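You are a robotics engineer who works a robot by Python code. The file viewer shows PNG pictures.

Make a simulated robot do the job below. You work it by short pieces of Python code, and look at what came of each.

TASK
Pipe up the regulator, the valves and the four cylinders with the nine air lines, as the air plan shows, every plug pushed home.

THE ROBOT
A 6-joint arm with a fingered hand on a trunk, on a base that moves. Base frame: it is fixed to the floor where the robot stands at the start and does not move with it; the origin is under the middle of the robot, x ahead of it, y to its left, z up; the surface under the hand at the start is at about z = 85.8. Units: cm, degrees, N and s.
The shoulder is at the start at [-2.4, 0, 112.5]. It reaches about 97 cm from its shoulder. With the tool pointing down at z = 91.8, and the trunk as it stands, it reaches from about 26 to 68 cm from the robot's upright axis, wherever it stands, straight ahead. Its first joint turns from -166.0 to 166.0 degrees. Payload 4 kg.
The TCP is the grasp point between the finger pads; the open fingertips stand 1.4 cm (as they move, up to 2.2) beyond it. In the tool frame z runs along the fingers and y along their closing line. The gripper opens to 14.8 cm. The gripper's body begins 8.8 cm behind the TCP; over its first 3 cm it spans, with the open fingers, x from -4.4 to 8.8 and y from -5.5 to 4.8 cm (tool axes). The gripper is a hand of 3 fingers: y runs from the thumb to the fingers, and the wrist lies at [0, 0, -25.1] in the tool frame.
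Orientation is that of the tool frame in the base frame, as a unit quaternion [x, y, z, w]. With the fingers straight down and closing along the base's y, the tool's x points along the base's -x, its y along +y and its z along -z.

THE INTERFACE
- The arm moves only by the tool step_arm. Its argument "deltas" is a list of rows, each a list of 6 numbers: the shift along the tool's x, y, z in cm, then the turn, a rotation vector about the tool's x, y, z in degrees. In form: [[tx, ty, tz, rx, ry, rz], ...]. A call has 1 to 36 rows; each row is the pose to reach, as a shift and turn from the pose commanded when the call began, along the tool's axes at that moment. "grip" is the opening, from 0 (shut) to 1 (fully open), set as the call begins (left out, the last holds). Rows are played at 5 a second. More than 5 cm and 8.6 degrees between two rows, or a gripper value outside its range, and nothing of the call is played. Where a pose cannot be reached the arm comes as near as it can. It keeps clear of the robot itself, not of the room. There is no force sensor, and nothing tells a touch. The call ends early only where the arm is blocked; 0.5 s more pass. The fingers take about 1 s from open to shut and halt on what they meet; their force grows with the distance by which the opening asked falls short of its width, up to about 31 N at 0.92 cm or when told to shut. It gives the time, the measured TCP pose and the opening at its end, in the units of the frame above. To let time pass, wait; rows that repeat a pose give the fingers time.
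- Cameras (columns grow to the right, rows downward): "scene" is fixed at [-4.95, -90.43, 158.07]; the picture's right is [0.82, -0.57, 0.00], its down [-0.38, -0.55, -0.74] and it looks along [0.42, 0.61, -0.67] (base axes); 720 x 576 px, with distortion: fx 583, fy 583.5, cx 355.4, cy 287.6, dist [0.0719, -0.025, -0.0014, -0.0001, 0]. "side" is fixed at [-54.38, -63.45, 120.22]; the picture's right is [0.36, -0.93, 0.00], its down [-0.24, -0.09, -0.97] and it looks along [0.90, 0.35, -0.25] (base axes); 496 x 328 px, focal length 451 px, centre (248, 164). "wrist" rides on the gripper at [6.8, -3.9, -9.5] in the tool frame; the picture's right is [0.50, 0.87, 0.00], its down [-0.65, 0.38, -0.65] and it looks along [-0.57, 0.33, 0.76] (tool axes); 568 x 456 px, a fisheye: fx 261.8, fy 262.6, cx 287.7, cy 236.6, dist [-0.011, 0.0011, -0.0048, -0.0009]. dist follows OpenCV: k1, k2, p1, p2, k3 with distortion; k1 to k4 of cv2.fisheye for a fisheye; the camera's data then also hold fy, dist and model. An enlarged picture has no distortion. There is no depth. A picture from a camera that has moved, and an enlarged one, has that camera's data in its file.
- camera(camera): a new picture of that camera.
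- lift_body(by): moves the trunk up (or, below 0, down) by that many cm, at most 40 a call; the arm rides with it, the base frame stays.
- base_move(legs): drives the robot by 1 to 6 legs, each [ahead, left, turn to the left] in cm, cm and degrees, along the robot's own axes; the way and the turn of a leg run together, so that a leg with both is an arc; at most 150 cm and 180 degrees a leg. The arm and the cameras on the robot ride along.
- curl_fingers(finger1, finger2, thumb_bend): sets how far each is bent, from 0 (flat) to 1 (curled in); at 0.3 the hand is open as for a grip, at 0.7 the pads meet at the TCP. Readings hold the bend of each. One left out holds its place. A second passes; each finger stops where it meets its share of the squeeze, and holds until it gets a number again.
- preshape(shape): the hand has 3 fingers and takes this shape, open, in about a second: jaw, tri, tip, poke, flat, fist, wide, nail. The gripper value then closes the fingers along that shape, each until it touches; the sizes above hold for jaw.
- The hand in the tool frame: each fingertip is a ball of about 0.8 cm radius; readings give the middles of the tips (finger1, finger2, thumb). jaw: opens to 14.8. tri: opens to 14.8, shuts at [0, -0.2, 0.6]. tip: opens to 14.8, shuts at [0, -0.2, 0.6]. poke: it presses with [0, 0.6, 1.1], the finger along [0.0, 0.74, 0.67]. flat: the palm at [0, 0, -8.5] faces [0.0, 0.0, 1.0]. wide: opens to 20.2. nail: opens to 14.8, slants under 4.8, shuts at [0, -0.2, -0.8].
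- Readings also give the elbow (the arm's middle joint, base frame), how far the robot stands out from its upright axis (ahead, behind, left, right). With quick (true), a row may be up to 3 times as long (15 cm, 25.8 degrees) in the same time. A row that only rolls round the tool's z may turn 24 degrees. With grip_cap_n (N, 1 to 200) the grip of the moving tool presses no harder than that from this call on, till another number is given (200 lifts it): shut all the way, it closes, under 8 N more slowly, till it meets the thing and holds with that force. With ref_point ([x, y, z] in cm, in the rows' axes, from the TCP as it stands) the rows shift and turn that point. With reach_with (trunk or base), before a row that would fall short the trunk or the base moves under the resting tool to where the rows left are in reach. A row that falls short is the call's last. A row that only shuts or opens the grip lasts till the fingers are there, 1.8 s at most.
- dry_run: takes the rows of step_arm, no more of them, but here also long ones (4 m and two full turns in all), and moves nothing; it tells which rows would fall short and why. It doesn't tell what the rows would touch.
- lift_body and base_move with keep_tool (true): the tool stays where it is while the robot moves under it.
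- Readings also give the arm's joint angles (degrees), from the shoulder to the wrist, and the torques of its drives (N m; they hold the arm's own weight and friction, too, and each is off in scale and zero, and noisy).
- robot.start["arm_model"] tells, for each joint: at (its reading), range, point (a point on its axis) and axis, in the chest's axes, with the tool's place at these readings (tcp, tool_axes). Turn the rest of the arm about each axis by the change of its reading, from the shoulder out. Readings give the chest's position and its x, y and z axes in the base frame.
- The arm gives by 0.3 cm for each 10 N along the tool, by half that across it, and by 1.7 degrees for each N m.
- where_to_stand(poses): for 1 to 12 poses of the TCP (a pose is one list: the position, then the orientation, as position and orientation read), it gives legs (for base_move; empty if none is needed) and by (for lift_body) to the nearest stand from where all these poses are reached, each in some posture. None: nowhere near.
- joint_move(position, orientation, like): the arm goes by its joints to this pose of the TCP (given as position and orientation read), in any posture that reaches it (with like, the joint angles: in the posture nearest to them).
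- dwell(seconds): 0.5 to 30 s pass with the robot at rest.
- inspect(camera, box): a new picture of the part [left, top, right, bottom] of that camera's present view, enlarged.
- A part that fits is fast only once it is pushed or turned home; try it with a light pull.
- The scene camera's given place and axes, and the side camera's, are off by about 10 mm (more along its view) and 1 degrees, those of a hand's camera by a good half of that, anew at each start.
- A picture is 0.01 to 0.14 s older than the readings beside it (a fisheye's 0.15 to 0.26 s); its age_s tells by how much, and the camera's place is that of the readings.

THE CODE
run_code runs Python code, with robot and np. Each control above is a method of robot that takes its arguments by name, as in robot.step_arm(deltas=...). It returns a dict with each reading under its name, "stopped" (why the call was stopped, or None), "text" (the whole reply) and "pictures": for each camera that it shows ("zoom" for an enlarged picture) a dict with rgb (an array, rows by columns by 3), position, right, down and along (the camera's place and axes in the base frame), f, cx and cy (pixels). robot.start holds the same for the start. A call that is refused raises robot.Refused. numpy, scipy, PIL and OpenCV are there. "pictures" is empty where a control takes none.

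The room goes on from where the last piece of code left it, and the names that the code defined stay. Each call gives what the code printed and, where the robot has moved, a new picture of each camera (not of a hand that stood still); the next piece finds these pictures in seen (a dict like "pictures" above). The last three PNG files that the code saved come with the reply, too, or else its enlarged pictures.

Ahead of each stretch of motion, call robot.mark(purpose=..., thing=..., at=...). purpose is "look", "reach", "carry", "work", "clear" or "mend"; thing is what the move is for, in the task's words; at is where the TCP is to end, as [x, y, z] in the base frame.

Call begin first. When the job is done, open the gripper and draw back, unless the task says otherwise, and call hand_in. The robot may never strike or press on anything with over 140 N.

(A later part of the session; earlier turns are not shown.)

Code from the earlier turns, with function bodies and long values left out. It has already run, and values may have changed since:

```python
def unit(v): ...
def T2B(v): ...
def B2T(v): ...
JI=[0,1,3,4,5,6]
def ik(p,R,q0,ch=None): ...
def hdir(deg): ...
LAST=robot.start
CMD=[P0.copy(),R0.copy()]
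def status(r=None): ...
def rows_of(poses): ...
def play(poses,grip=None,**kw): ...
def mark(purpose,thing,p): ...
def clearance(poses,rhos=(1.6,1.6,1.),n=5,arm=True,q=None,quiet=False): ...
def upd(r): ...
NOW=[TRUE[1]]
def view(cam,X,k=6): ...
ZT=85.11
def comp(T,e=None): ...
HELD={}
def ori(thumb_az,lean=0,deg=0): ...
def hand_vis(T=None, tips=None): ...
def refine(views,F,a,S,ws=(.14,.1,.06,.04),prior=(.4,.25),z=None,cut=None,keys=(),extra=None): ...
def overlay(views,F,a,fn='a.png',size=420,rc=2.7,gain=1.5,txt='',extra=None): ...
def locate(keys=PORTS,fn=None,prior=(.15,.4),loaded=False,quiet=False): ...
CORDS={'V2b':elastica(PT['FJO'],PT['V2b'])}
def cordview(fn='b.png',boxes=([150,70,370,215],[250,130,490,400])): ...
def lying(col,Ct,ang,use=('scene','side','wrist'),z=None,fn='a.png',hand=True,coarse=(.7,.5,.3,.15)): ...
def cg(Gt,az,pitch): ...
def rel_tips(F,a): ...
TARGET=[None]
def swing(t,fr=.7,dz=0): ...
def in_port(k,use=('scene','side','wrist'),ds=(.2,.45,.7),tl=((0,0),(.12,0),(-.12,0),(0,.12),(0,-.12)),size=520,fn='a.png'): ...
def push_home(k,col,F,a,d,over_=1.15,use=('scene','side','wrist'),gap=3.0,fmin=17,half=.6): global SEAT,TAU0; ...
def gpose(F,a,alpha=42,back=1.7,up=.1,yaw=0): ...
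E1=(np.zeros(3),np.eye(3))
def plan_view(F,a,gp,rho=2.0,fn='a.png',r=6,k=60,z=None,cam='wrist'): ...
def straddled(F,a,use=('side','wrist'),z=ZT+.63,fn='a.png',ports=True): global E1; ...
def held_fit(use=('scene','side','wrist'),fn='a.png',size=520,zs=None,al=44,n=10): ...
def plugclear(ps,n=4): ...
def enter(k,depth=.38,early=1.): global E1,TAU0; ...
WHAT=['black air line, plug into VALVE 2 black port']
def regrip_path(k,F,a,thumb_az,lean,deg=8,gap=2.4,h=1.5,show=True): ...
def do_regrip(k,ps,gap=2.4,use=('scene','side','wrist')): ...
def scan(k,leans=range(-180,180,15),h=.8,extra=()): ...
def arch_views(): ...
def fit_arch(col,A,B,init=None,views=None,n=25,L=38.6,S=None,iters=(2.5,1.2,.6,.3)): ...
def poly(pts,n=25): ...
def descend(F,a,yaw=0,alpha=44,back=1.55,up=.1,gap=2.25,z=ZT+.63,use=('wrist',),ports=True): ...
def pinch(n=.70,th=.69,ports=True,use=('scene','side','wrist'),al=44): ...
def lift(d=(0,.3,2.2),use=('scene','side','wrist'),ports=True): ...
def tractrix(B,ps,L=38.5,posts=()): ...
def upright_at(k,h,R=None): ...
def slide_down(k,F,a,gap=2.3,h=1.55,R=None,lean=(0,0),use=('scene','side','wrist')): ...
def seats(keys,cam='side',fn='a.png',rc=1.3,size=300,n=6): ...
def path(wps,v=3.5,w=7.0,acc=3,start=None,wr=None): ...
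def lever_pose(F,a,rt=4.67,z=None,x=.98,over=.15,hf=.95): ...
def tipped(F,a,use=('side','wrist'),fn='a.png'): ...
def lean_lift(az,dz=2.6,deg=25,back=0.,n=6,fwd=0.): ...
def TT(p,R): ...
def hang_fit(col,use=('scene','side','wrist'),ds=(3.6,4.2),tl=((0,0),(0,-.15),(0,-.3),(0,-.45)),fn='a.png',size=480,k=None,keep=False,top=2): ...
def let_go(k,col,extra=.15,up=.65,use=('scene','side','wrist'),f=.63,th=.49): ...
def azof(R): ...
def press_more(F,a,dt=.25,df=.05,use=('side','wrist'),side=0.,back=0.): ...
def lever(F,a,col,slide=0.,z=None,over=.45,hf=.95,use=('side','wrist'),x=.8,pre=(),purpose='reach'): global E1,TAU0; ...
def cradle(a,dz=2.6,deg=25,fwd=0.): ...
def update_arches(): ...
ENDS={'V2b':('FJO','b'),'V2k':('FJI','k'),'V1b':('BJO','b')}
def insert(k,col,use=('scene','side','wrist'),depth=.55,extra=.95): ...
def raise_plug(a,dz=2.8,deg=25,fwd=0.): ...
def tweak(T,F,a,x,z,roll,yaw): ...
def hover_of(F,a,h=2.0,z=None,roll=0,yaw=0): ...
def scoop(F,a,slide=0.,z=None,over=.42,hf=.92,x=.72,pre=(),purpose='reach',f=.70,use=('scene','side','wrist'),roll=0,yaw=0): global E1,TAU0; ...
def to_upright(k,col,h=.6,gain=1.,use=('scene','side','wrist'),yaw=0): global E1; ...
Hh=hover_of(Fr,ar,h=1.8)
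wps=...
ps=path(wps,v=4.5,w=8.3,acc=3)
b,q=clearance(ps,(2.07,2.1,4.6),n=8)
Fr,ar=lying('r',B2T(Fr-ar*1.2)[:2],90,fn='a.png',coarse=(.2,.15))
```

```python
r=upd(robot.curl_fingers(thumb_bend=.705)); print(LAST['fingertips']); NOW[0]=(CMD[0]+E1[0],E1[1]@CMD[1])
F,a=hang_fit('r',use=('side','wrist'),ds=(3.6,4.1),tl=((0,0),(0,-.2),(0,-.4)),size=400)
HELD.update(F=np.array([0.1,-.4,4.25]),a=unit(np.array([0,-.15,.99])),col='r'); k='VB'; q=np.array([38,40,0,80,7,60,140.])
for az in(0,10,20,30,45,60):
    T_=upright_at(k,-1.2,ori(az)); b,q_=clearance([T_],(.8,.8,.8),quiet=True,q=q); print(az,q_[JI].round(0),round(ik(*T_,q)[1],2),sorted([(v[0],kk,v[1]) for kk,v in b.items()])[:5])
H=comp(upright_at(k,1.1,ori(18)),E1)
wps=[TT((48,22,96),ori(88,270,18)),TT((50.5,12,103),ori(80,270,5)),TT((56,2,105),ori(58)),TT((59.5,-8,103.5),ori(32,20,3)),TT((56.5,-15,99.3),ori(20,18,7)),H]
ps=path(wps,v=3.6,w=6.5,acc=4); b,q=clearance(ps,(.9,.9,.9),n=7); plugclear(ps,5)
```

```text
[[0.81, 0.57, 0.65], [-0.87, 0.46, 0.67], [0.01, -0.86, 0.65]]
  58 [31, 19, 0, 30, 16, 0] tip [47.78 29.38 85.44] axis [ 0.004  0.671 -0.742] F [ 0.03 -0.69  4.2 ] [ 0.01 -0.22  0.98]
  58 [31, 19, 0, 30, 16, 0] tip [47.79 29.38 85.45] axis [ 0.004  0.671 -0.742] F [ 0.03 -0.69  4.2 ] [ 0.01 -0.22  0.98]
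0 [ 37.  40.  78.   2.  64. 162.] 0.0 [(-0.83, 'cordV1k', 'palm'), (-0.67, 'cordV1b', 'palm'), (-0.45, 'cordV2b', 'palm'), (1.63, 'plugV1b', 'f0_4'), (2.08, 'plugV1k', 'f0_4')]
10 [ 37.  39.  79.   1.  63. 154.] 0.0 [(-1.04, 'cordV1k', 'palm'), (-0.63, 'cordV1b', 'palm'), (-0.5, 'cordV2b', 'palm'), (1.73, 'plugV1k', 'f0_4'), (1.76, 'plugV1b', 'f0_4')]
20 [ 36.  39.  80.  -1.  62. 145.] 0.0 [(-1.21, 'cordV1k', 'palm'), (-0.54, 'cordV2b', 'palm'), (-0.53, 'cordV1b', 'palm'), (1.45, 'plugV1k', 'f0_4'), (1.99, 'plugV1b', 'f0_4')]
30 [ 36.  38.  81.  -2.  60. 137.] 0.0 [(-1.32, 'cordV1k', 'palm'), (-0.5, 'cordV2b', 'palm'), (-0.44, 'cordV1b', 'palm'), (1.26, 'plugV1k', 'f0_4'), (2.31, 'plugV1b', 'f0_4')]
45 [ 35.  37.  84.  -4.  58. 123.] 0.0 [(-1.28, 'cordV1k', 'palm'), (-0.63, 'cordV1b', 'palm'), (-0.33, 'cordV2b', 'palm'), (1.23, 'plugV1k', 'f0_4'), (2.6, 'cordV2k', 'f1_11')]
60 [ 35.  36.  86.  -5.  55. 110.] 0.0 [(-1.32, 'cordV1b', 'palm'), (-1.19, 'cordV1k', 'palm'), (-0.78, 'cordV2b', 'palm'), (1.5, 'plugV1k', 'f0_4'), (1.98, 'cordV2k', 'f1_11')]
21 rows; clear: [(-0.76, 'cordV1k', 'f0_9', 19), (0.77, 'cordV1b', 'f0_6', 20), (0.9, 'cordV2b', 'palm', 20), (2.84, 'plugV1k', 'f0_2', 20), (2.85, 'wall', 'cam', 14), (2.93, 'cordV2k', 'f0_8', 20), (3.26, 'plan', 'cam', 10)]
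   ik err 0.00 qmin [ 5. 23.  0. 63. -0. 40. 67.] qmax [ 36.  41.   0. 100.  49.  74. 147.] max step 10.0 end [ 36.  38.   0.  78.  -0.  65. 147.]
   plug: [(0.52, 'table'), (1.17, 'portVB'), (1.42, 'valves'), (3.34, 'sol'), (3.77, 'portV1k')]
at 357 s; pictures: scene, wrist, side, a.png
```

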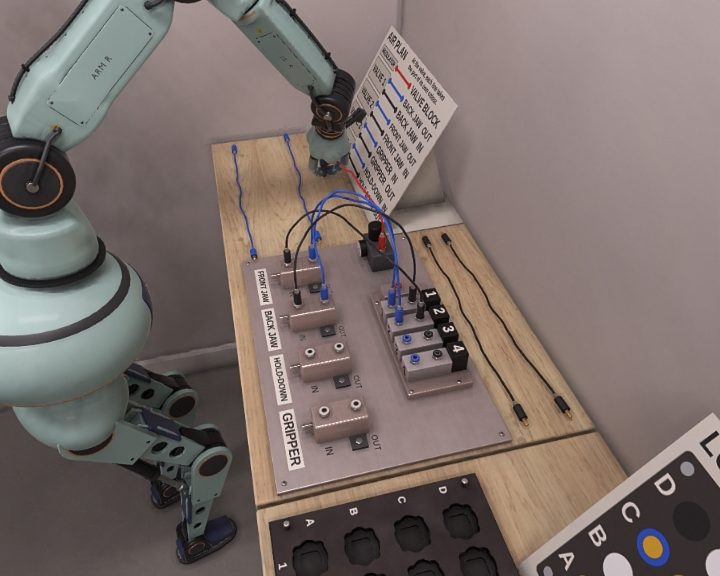

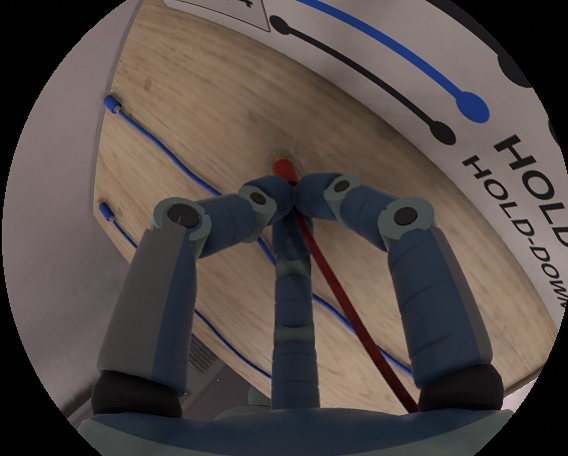

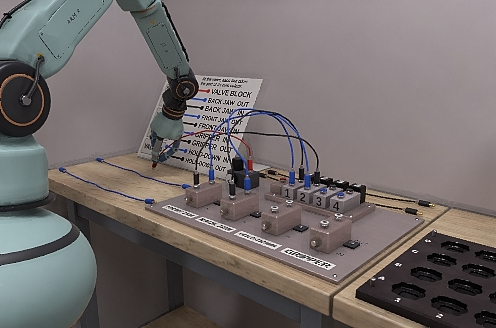

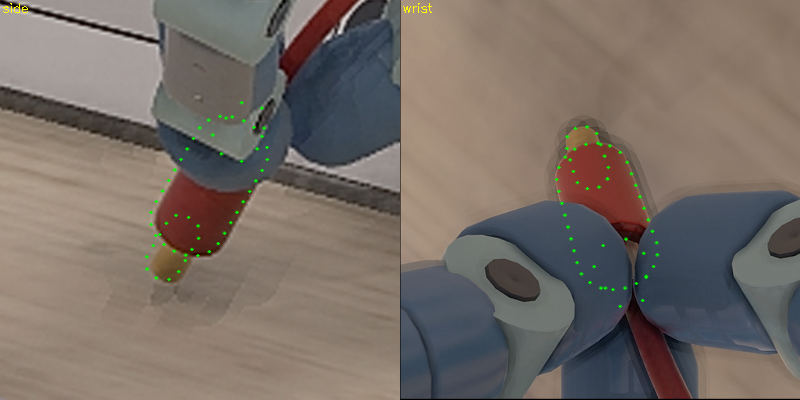

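```python
wps=[TT((48,22,96),ori(88,270,18)),TT((50.5,12,103),ori(80,270,5)),TT((56,2.5,105),ori(58)),TT((58.8,-6.5,103.5),ori(32,20,3)),TT((55.3,-13.3,99.3),ori(20,18,7)),H]
ps=path(wps,v=3.6,w=6.5,acc=4); b,q=clearance(ps,(.9,.9,.9),n=7)
WHAT[0]='second plug of the red line, into the valve block'; mark('carry',WHAT[0],H[0])
r=play(ps+[H]*3,grip=0,grip_cap_n=7.5); status(); TARGET[0]=k; locate()
F,a=hang_fit('r',k=k,ds=(3.6,4.1),tl=((0,0),(0,-.15),(0,-.3),(0,-.45)))
```

```text
21 rows; clear: [(-0.91, 'cordV1k', 'f0_9', 19), (0.77, 'cordV1b', 'f0_6', 20), (0.9, 'cordV2b', 'palm', 20), (2.84, 'plugV1k', 'f0_2', 20), (2.93, 'cordV2k', 'f0_8', 20), (3.21, 'plan', 'cam', 10), (3.33, 'plugV1b', 'f0_3', 20)]
   ik err 0.00 qmin [ 5. 23.  0. 66. -0. 40. 67.] qmax [ 36.  38.   0. 100.  49.  73. 148.] max step 10.0 end [ 36.  38.   0.  78.  -0.  65. 147.]
t 362.2 stopped None TCP(table) [ 52.25 -16.89  97.08] err [-0.02 -0.07  0.1 ] [ 0.13 -0.38  0.27] gap 0.0 bend [0.7, 0.69, 0.7]
   tips [[0.64, 0.18, 0.69], [-0.8, 0.48, 0.84], [0.07, -0.79, 0.55]] q [36.5, 37.5, 0.0, 78.5, 0.0, 64.9, 146.5] tau [0.8, -21.48, -0.28, -4.98, -0.08, 0.08, 0.0]
   target hole 0.70 [292.9 307.3] [296. 303.]
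located by 6 ports: true-cmd [-0.1   0.03  0.08] [-0.07 -0.42  0.12] res 7.1
  151 [41, 23, 0, 62, 30, 2, 29, 16, 0] tip [0.48 0.09 0.98] axis [ 0.081 -0.024 -0.996] F [ 0.08 -0.71  4.39] [ 0.05 -0.21  0.98]
  151 [41, 23, 0, 62, 30, 3, 29, 17, 0] tip [0.48 0.09 0.98] axis [ 0.079 -0.024 -0.997] F [ 0.09 -0.71  4.39] [ 0.05 -0.21  0.98]
at 362 s; pictures: scene, wrist, side, a.png
```

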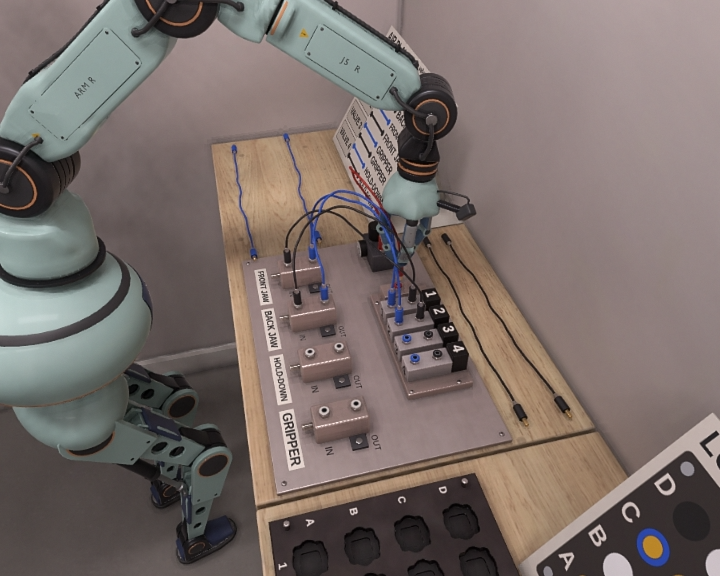

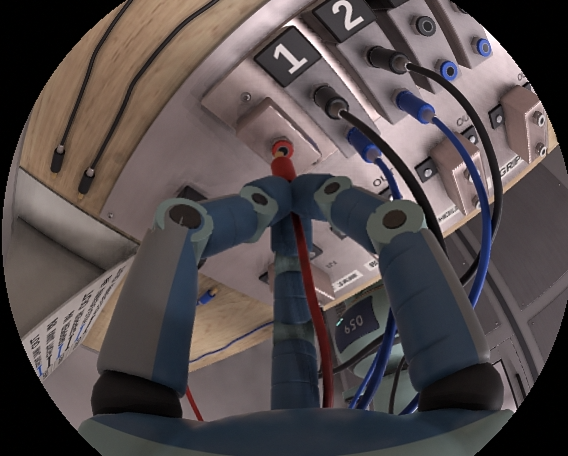

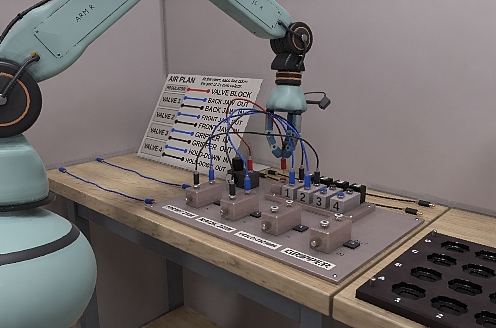

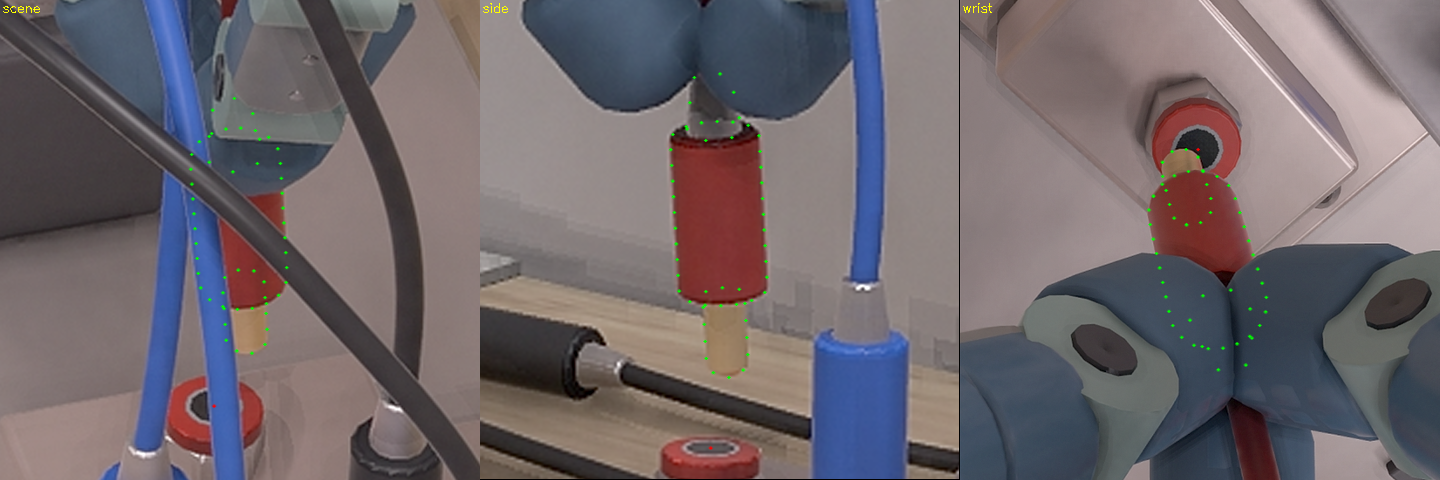

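```python
F,a=insert(k,'r',extra=.95)
```

```text
tips [[0.64, 0.18, 0.69], [-0.8, 0.48, 0.84], [0.07, -0.79, 0.55]] force [ 0.2 -0.2  1.8]
  97 [44, 5, 0, 62, 12, 3, 28, 0, 0] tip-port [-0.02  0.03 -0.38] axis [-0.006 -0.017 -1.   ]
  94 [45, 4, 0, 62, 12, 4, 29, 0, 0] tip-port [-0.02  0.03 -0.39] axis [-0.005 -0.015 -1.   ]
  87 [47, 3, 0, 60, 12, 2, 29, 0, 0] tip-port [ 0.13  0.04 -0.35] axis [ 0.082 -0.007 -0.997]
t 365.2 stopped None TCP(table) [ 52.34 -17.03  94.56] err [0.1  0.02 0.88] [-0.17 -0.35  0.16] gap 0.0 bend [0.7, 0.69, 0.7]
   tips [[0.64, 0.28, 0.72], [-0.79, 0.49, 0.84], [0.0, -0.66, 0.63]] q [36.4, 43.2, 0.0, 72.8, -0.3, 69.7, 146.4] tau [-0.61, -12.21, -0.32, 0.15, 0.57, -0.82, 0.03]
push [-0.3 -1.3 17.5]
VB face - port [-0.03 -0.04 -0.21] axis [ 0.006 -0.004 -1.   ] [31, 0, 0, 50, 0, 0, 22, 0, 0] score 70
at 365 s; pictures: scene, wrist, side, b.png, a.png
```

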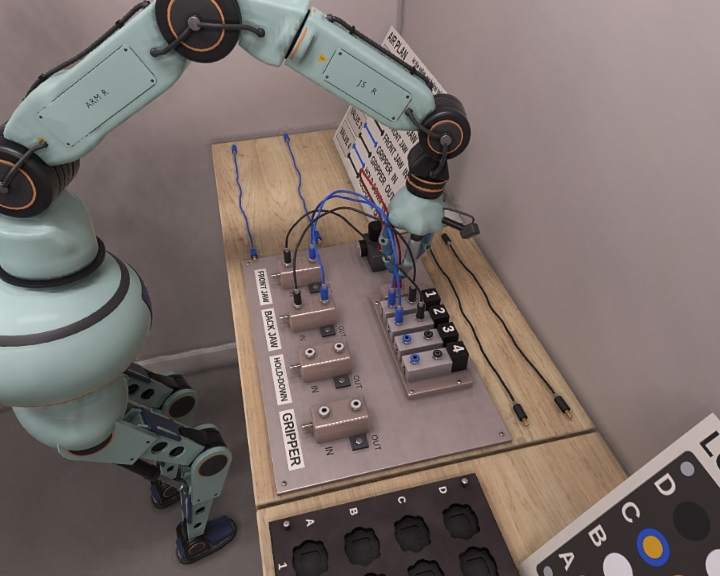

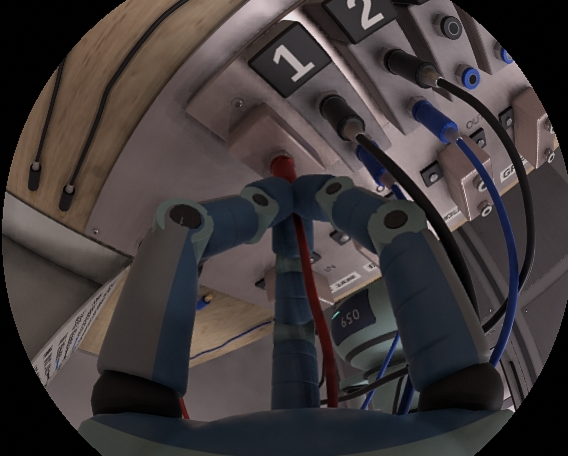

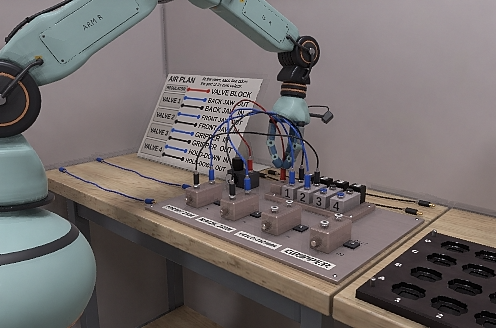

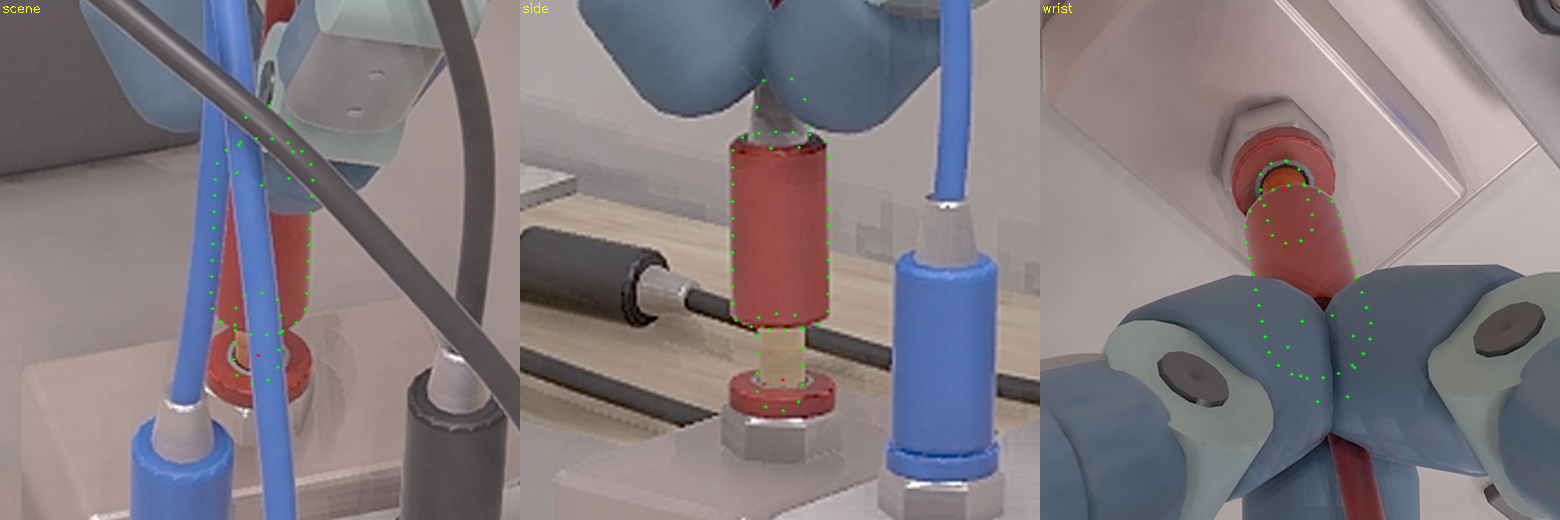

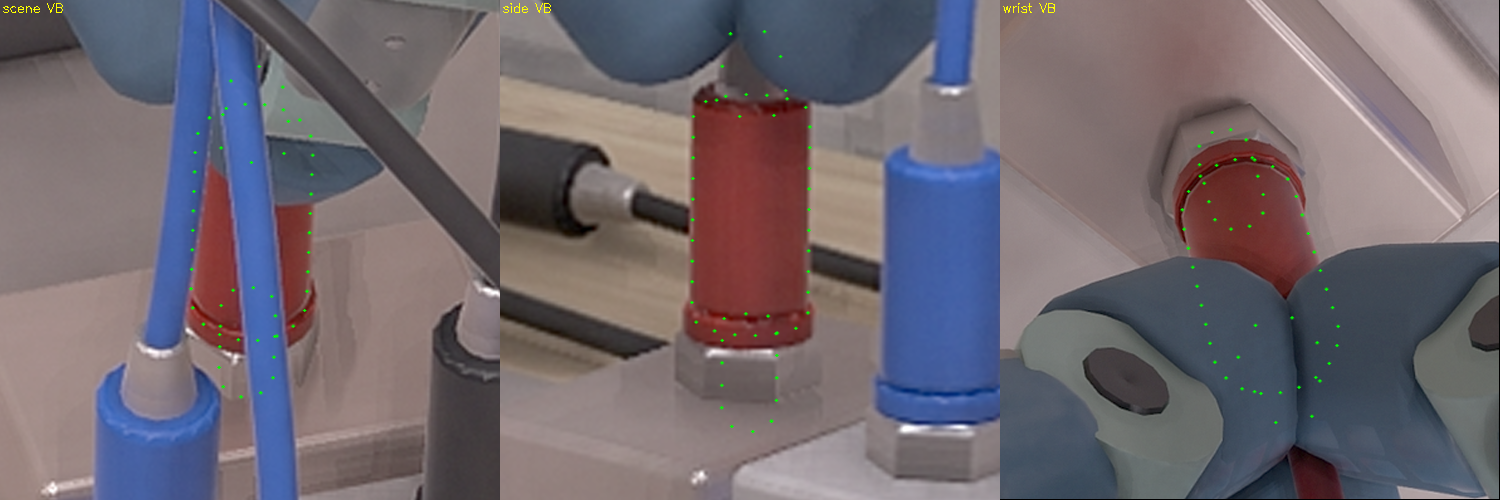

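```python
F,a=let_go('VB','r',extra=0,up=.85); cordview('b.png',boxes=([170,70,390,215],[270,130,510,400]))
views=[(cam,view(cam,T2B([28.5,3.5,ZT+.8]),6)) for cam in('scene','side')]; rs=[]
for pit in(0,8,12):
    F1,a1,inf=refine(views,T2B([28.5,2.5,ZT+.63+.04*pit]),unit(T2B([0,-1,np.tan(np.radians(pit))])),None,ws=(.3,.2,.12,.07,.05)); rs.append((inf['score'],F1,a1))
sc,Fb,ab=max(rs,key=lambda t:t[0]); print(sc,B2T(Fb).round(2),B2T(ab).round(3)); overlay(views,Fb,ab,'c.png',500,rc=3.4)
```

```text
[[1.84, 1.06, 0.62], [-1.79, 0.91, 0.7], [0.03, -4.68, 0.56]]
VB face - port [-0.03 -0.03 -0.11] axis [ 0.004  0.002 -1.   ] [38, 0, 3, 61, 0, 11, 62, 0, 4] score 113
122.46018460990032 [28.52  2.31 86.18] [-0.    -0.99   0.139]
at 367 s; pictures: scene, wrist, side, a.png, b.png, c.png
```

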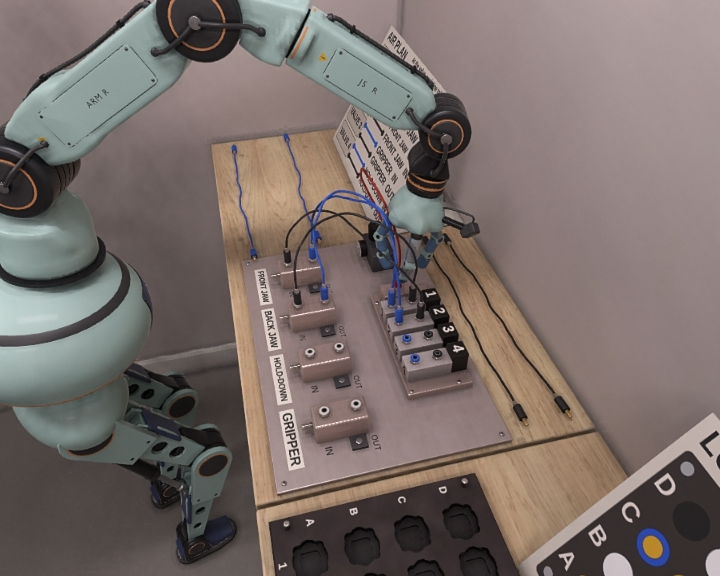

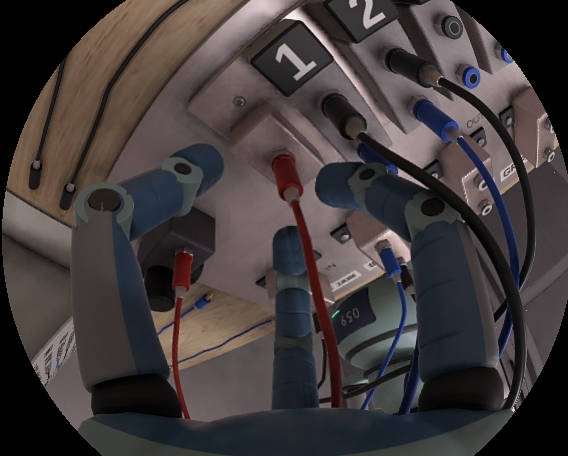

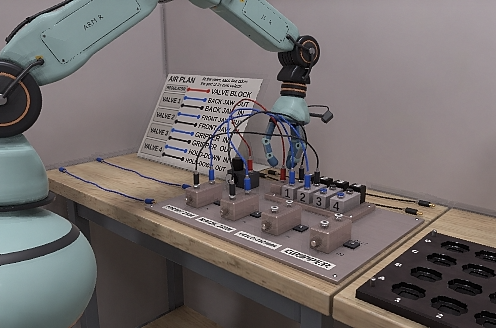

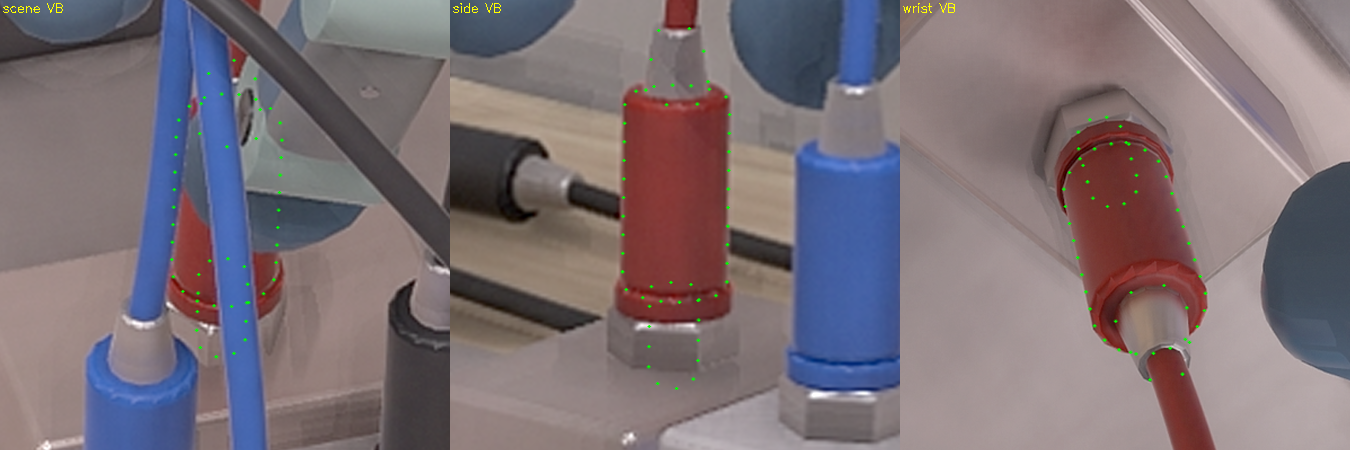

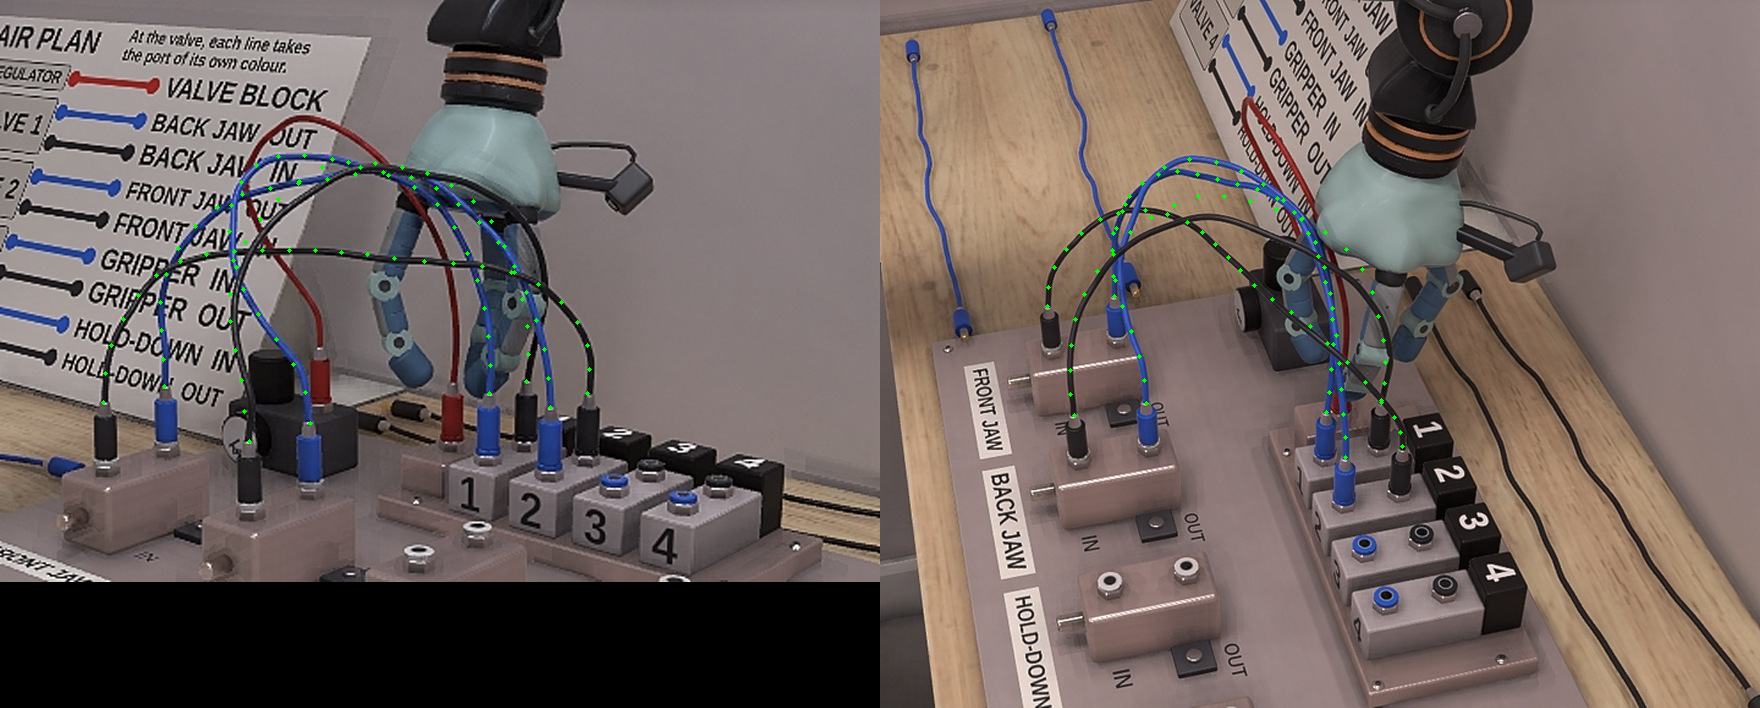

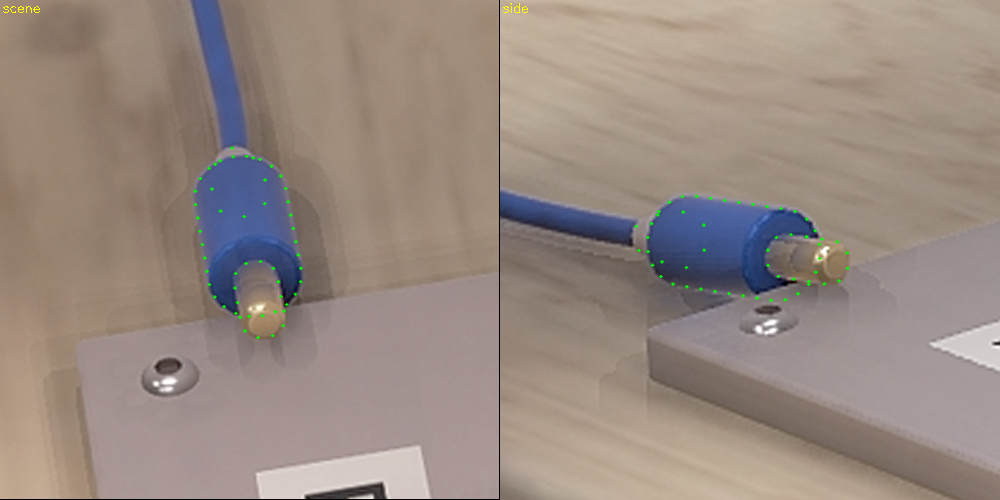

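```python
ENDS['VB']=('REG','r'); CORDS['VB']=fit_arch('r','REG','VB',init=poly([(51.9,-6.5,93.95),(51.7,-6,97),(50.5,-3,101),(49.5,-1.5,105),(49.5,-5,109),(50,-11,107),(51,-15,102),(51.9,-17,97),(51.9,-17,93.55)]))
print(B2T(CORDS['VB'])[::3].round(1)); cordview('b.png',boxes=([170,70,390,215],[270,130,510,400]))
p,R=lever_pose(Fb,ab,rt=4.68,z=ZT+.7,x=.8,over=.38,hf=-.08); Hh=(p+[0,0,2.2],R)
wps=[TT((56,-16.3,96.5),CMD[1]),TT((60,-14.5,101),ori(32)),TT((61.5,-7,106),ori(85)),TT((56,5,108),ori(150)),TT((43,10,103),ori(205)),TT((31,8,94),ori(255,90,6)),Hh]
ps=path(wps,v=4.8,w=8.3,acc=3); b,q=clearance(ps,(2.1,2.05,4.7),n=10)
```

```text
[[ 51.9  -6.5  94. ]
 [ 51.3  -4.8  98.3]
 [ 49.5  -3.1 102.4]
 [ 48.5  -4.7 106.7]
 [ 48.2  -9.  108.7]
 [ 49.5 -13.1 106.7]
 [ 50.9 -15.8 103. ]
 [ 51.9 -16.9  98.4]
 [ 51.9 -17.   93.6]]
36 rows; clear: [(-0.45, 'cordV1k', 'f0_6', 0), (0.53, 'plugVB', 'f1_0', 0), (0.58, 'cordVB', 'f1_0', 0), (0.6, 'plugV1k', 'f0_3', 0), (0.62, 'wall', 'cam', 8), (0.97, 'cordV1b', 'palm', 0), (1.16, 'cordV2b', 'palm', 0), (1.9, 'table', 'f0_0', 35), (2.15, 'plugV1b', 'f0_3', 0), (2.49, 'board', 'f2_0', 35)]
   ik err 0.00 qmin [ -1.   9.   0.  58. -29.  25. -46.] qmax [ 36.  47.   0. 137.   5.  77. 147.] max step 7.0 end [ -1.  18.   0. 137. -29.  25. -40.]
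at 367 s; pictures: b.png
```

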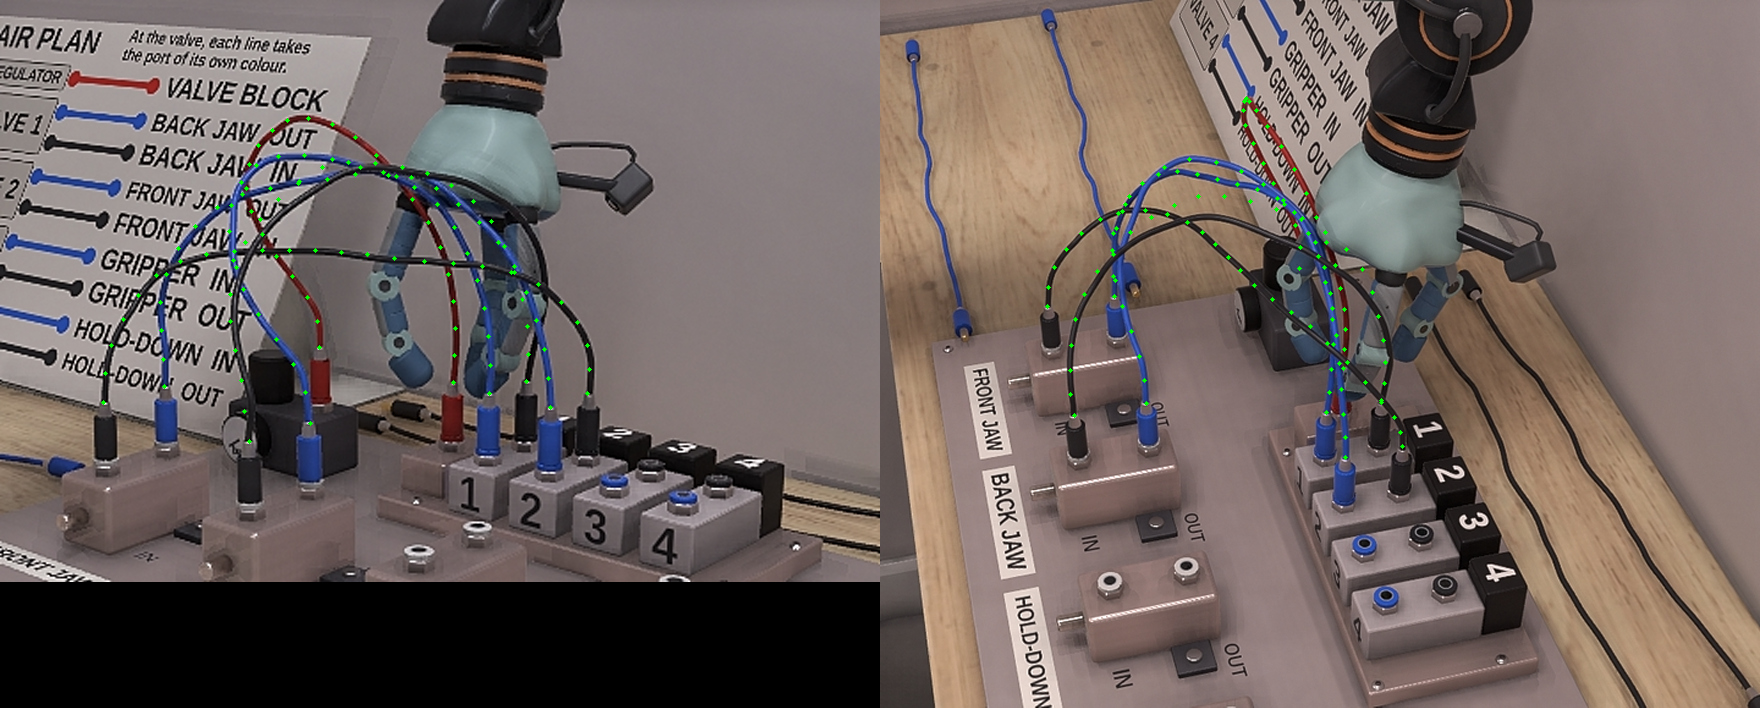

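```python
wps=[TT((55.8,-16,96.5),CMD[1]),TT((59,-14.3,101),ori(32)),TT((59.8,-7,106),ori(85)),TT((55.5,5,108),ori(150)),TT((43,10,103),ori(205)),TT((31,8,94),ori(255,90,6)),Hh]
ps=path(wps,v=4.8,w=8.3,acc=3); b,q=clearance(ps,(2.1,2.05,4.7),n=8)
d=robot.dry_run(deltas=rows_of(ps[:35]+[(Hh[0]-[0,0,2.2],Hh[1])])); print(d['text'][:400])
print({k_:v for k_,v in LAST.items() if k_ not in('pictures','text')})
```

```text
36 rows; clear: [(-0.47, 'cordV1k', 'f0_7', 0), (0.59, 'plugVB', 'f1_0', 0), (0.63, 'cordVB', 'f1_13', 0), (0.65, 'plugV1k', 'f0_3', 0), (0.95, 'cordV1b', 'palm', 0), (1.14, 'cordV2b', 'palm', 0), (1.9, 'table', 'f0_0', 35), (2.16, 'plugV1b', 'f0_3', 0)]
   ik err 0.00 qmin [ -1.   9.   0.  61. -29.  25. -46.] qmax [ 36.  46.   0. 137.   5.  76. 147.] max step 7.0 end [ -1.  18.   0. 137. -29.  25. -40.]
would fall short: row 26, 27, 28, 29, 30, 31, 32, 33, 34, 35, 36 (row 26: joint 6 at its end (1 is at the shoulder); short by 1.3 cm and 173.0 degrees; another posture of the arm reaches the last pose; with reach_with the robot looks for a place from which the rows are in reach)
fingertips at the last pose, as now bent (base frame): [[27.4, -3.1, 85.6], [30.8, -4.4, 85.5], [27.1, -8.9, 86.9]]
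{'stopped': None, 'time_s': 367.0, 'position': [42.73, -34.79, 94.58], 'orientation': [-0.686, 0.719, 0.096, -0.058], 'finger_gap': 4.46, 'shape': 'fingers', 'bend': [0.63, 0.63, 0.49], 'fingertips': [[1.84, 1.06, 0.62], [-1.79, 0.91, 0.7], [0.03, -4.68, 0.56]], 'joint angles': [36.3, 43.0, 0.0, 72.9, -0.2, 69.9, 146.4], 'joint torques': [1.26, -23.6, -0.2, -4.81, -0.12, 0.1, -0.04], 'elbow': [23.22, -16.73, 134.29], 'trunk travel left (down, up)': [-27.5, 4.2], 'robot x, y, heading': [0.02, -0.08, -0.2], 'stands out': [54.2, 27.8, 35.6, 45.0], 'chest position': [-5.4, 0.04, 112.98], 'chest axes': [[0.9912, 0.0, -0.1322], [0.0, 1.0, 0.0], [0.1322, 0.0, 0.9912]]}
at 367 s; pictures: scene, wrist, side
```

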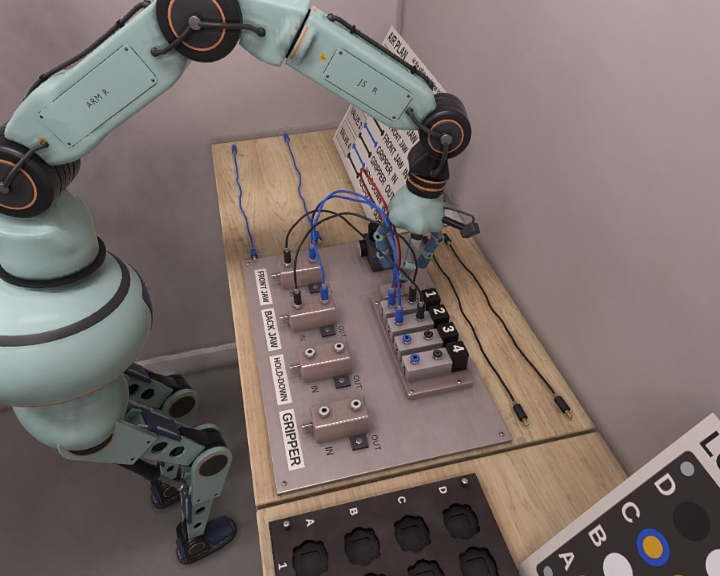

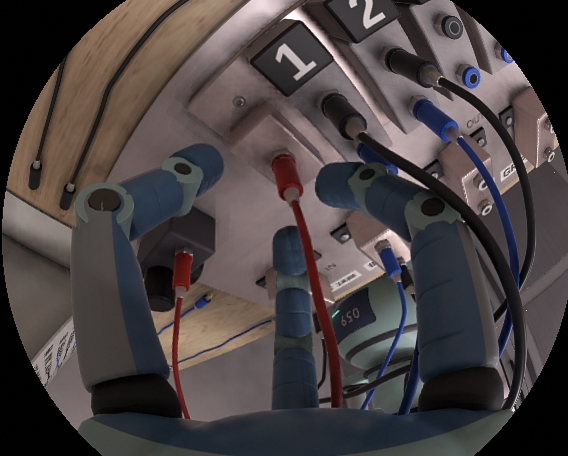

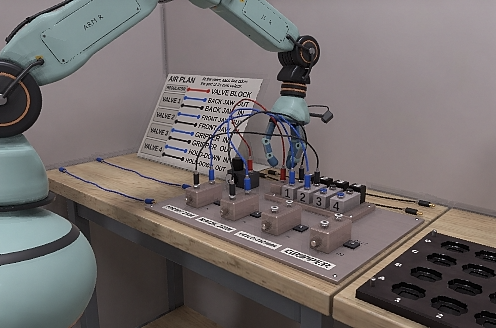

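```python
def unwrap(rows):
    out=[]; prev=np.zeros(3)
    for r_ in rows:
        v=np.array(r_[3:],float); n=np.linalg.norm(v); c=[v,v*(1-360/n)] if n>1 else [v]; v=min(c,key=lambda t:np.linalg.norm(t-prev)); prev=v; out.append([*r_[:3],*map(float,v)])
    return out
d=robot.dry_run(deltas=unwrap(rows_of(ps[:35]+[(Hh[0]-[0,0,2.2],Hh[1])]))); print(d['text'][:400])
```

```text
every row is in reach
fingertips at the last pose, as now bent (base frame): [[27.4, -3.1, 85.6], [30.8, -4.4, 85.5], [27.1, -8.9, 86.9]]
at 367 s; pictures: scene, wrist, side
```

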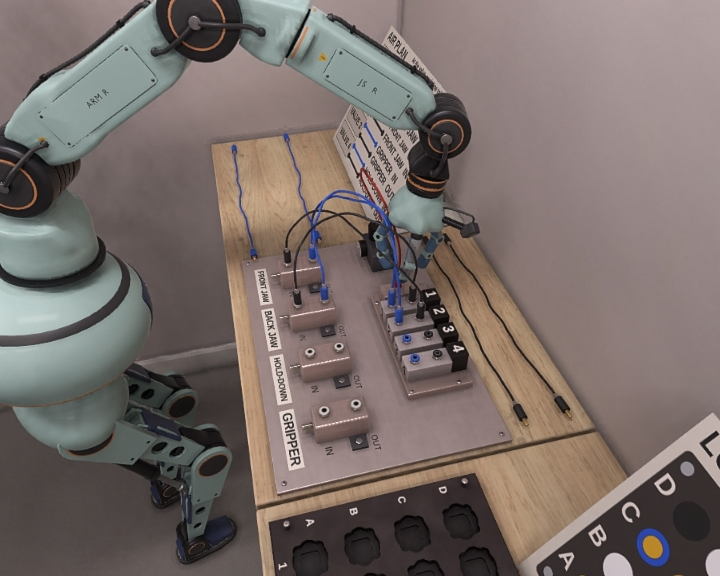

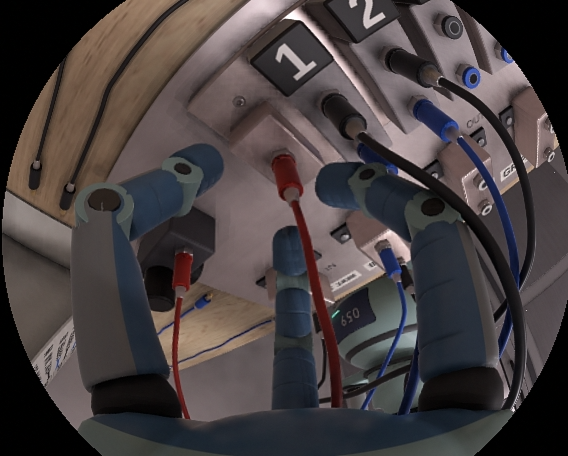

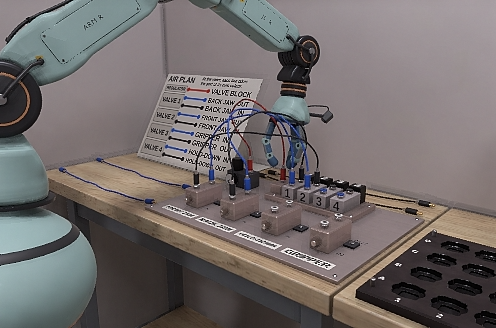

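```python
WHAT[0]='first plug of a blue line, for GRIPPER IN'; mark('reach',WHAT[0],Hh[0])
r=play(ps+[Hh]*2); status(); TARGET[0]=None; locate()
views=[(cam,view(cam,Fb-ab*1.2,6 if cam!='wrist' else 5)) for cam in('scene','side','wrist')]; Fb,ab,inf=refine(views,Fb,ab,hand_vis(),ws=(.2,.12,.07,.05)); print(inf['score'],inf['n'],B2T(Fb).round(2),B2T(ab).round(3)); overlay(views,Fb,ab,'a.png',400,rc=3.4); rel_tips(Fb,ab)
```

```text
t 375.0 stopped None TCP(table) [28.41  6.15 88.73] err [-0.11 -0.05  0.1 ] [ 0.01 -0.2   0.17] gap 4.54 bend [0.63, 0.63, 0.49]
   tips [[1.79, 1.14, 0.58], [-1.79, 0.91, 0.7], [0.03, -4.68, 0.56]] q [-1.5, 17.4, 0.0, 137.6, -29.7, 25.5, -39.7] tau [-0.57, -13.57, -0.19, -1.16, -0.01, 0.21, -0.05]
located by 0 ports: true-cmd [-0.11 -0.01  0.09] [-0.07 -0.42  0.12] res None
178.10365670423215 [41, 15, 0, 60, 16, 1, 64, 35, 15] [28.54  2.35 86.18] [ 0.    -0.99   0.138]
tips along [-4.53 -4.3   1.26] side [ 1.91 -1.67  0.15] up [2.35 2.28 2.91] z [87.88 87.85 89.24]
at 375 s; pictures: scene, wrist, side, a.png
```

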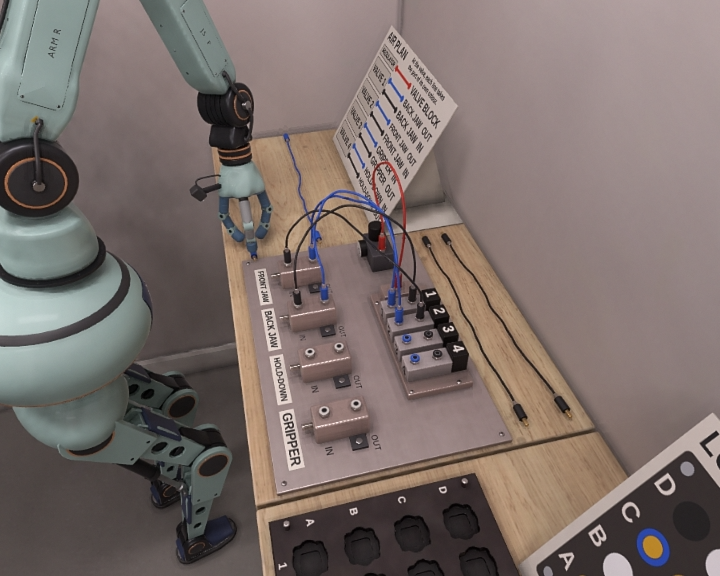

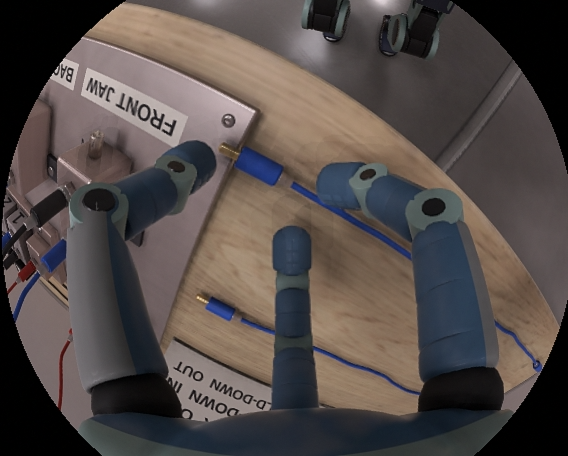

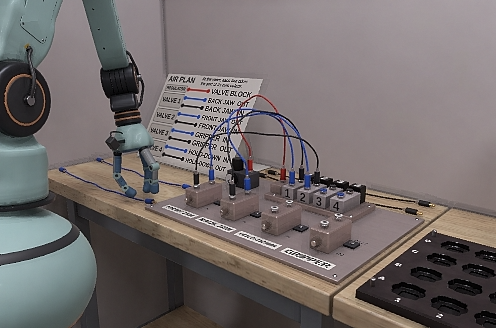

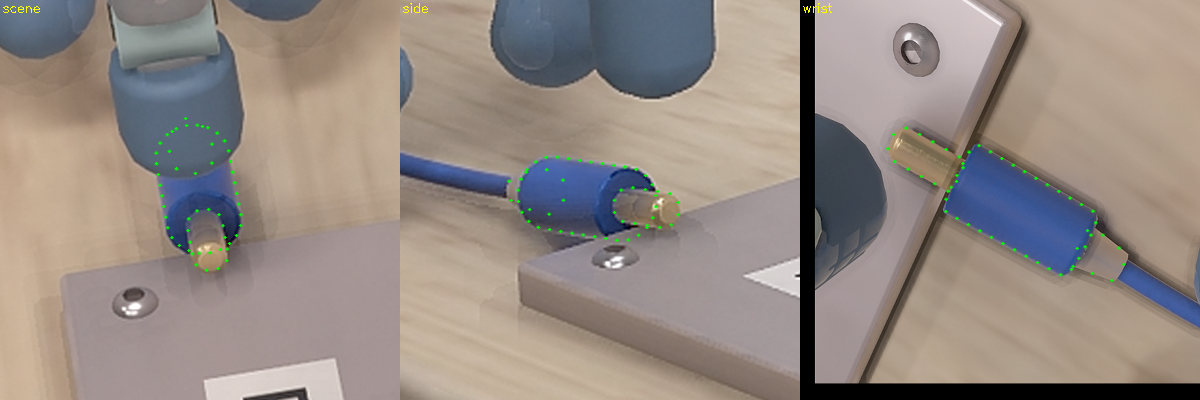

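```python
F,a=scoop(Fb,ab,z=ZT+.7,hf=-.02,over=.42,x=.8)
```

```text
pressed [[1.78, 1.04, 0.4], [-1.78, 0.96, 0.45], [-0.03, -4.71, 0.46]]
force [ 1.2 -5.4  9.5] [[0.92, 0.67, 0.56], [-0.89, 0.68, 0.68], [-0.02, -4.46, 0.46]]
  100 [0, 11, 0, 42, 10, 1, 58, 1, 15] [28.47  2.15 86.42] pitch -4.3
tips along [-4.51 -4.54  0.55] side [ 0.97 -0.84 -0.07] up [ 0.03 -0.08  0.81] z [86.11 85.99 87.27]
at 378 s; pictures: scene, wrist, side, a.png
```

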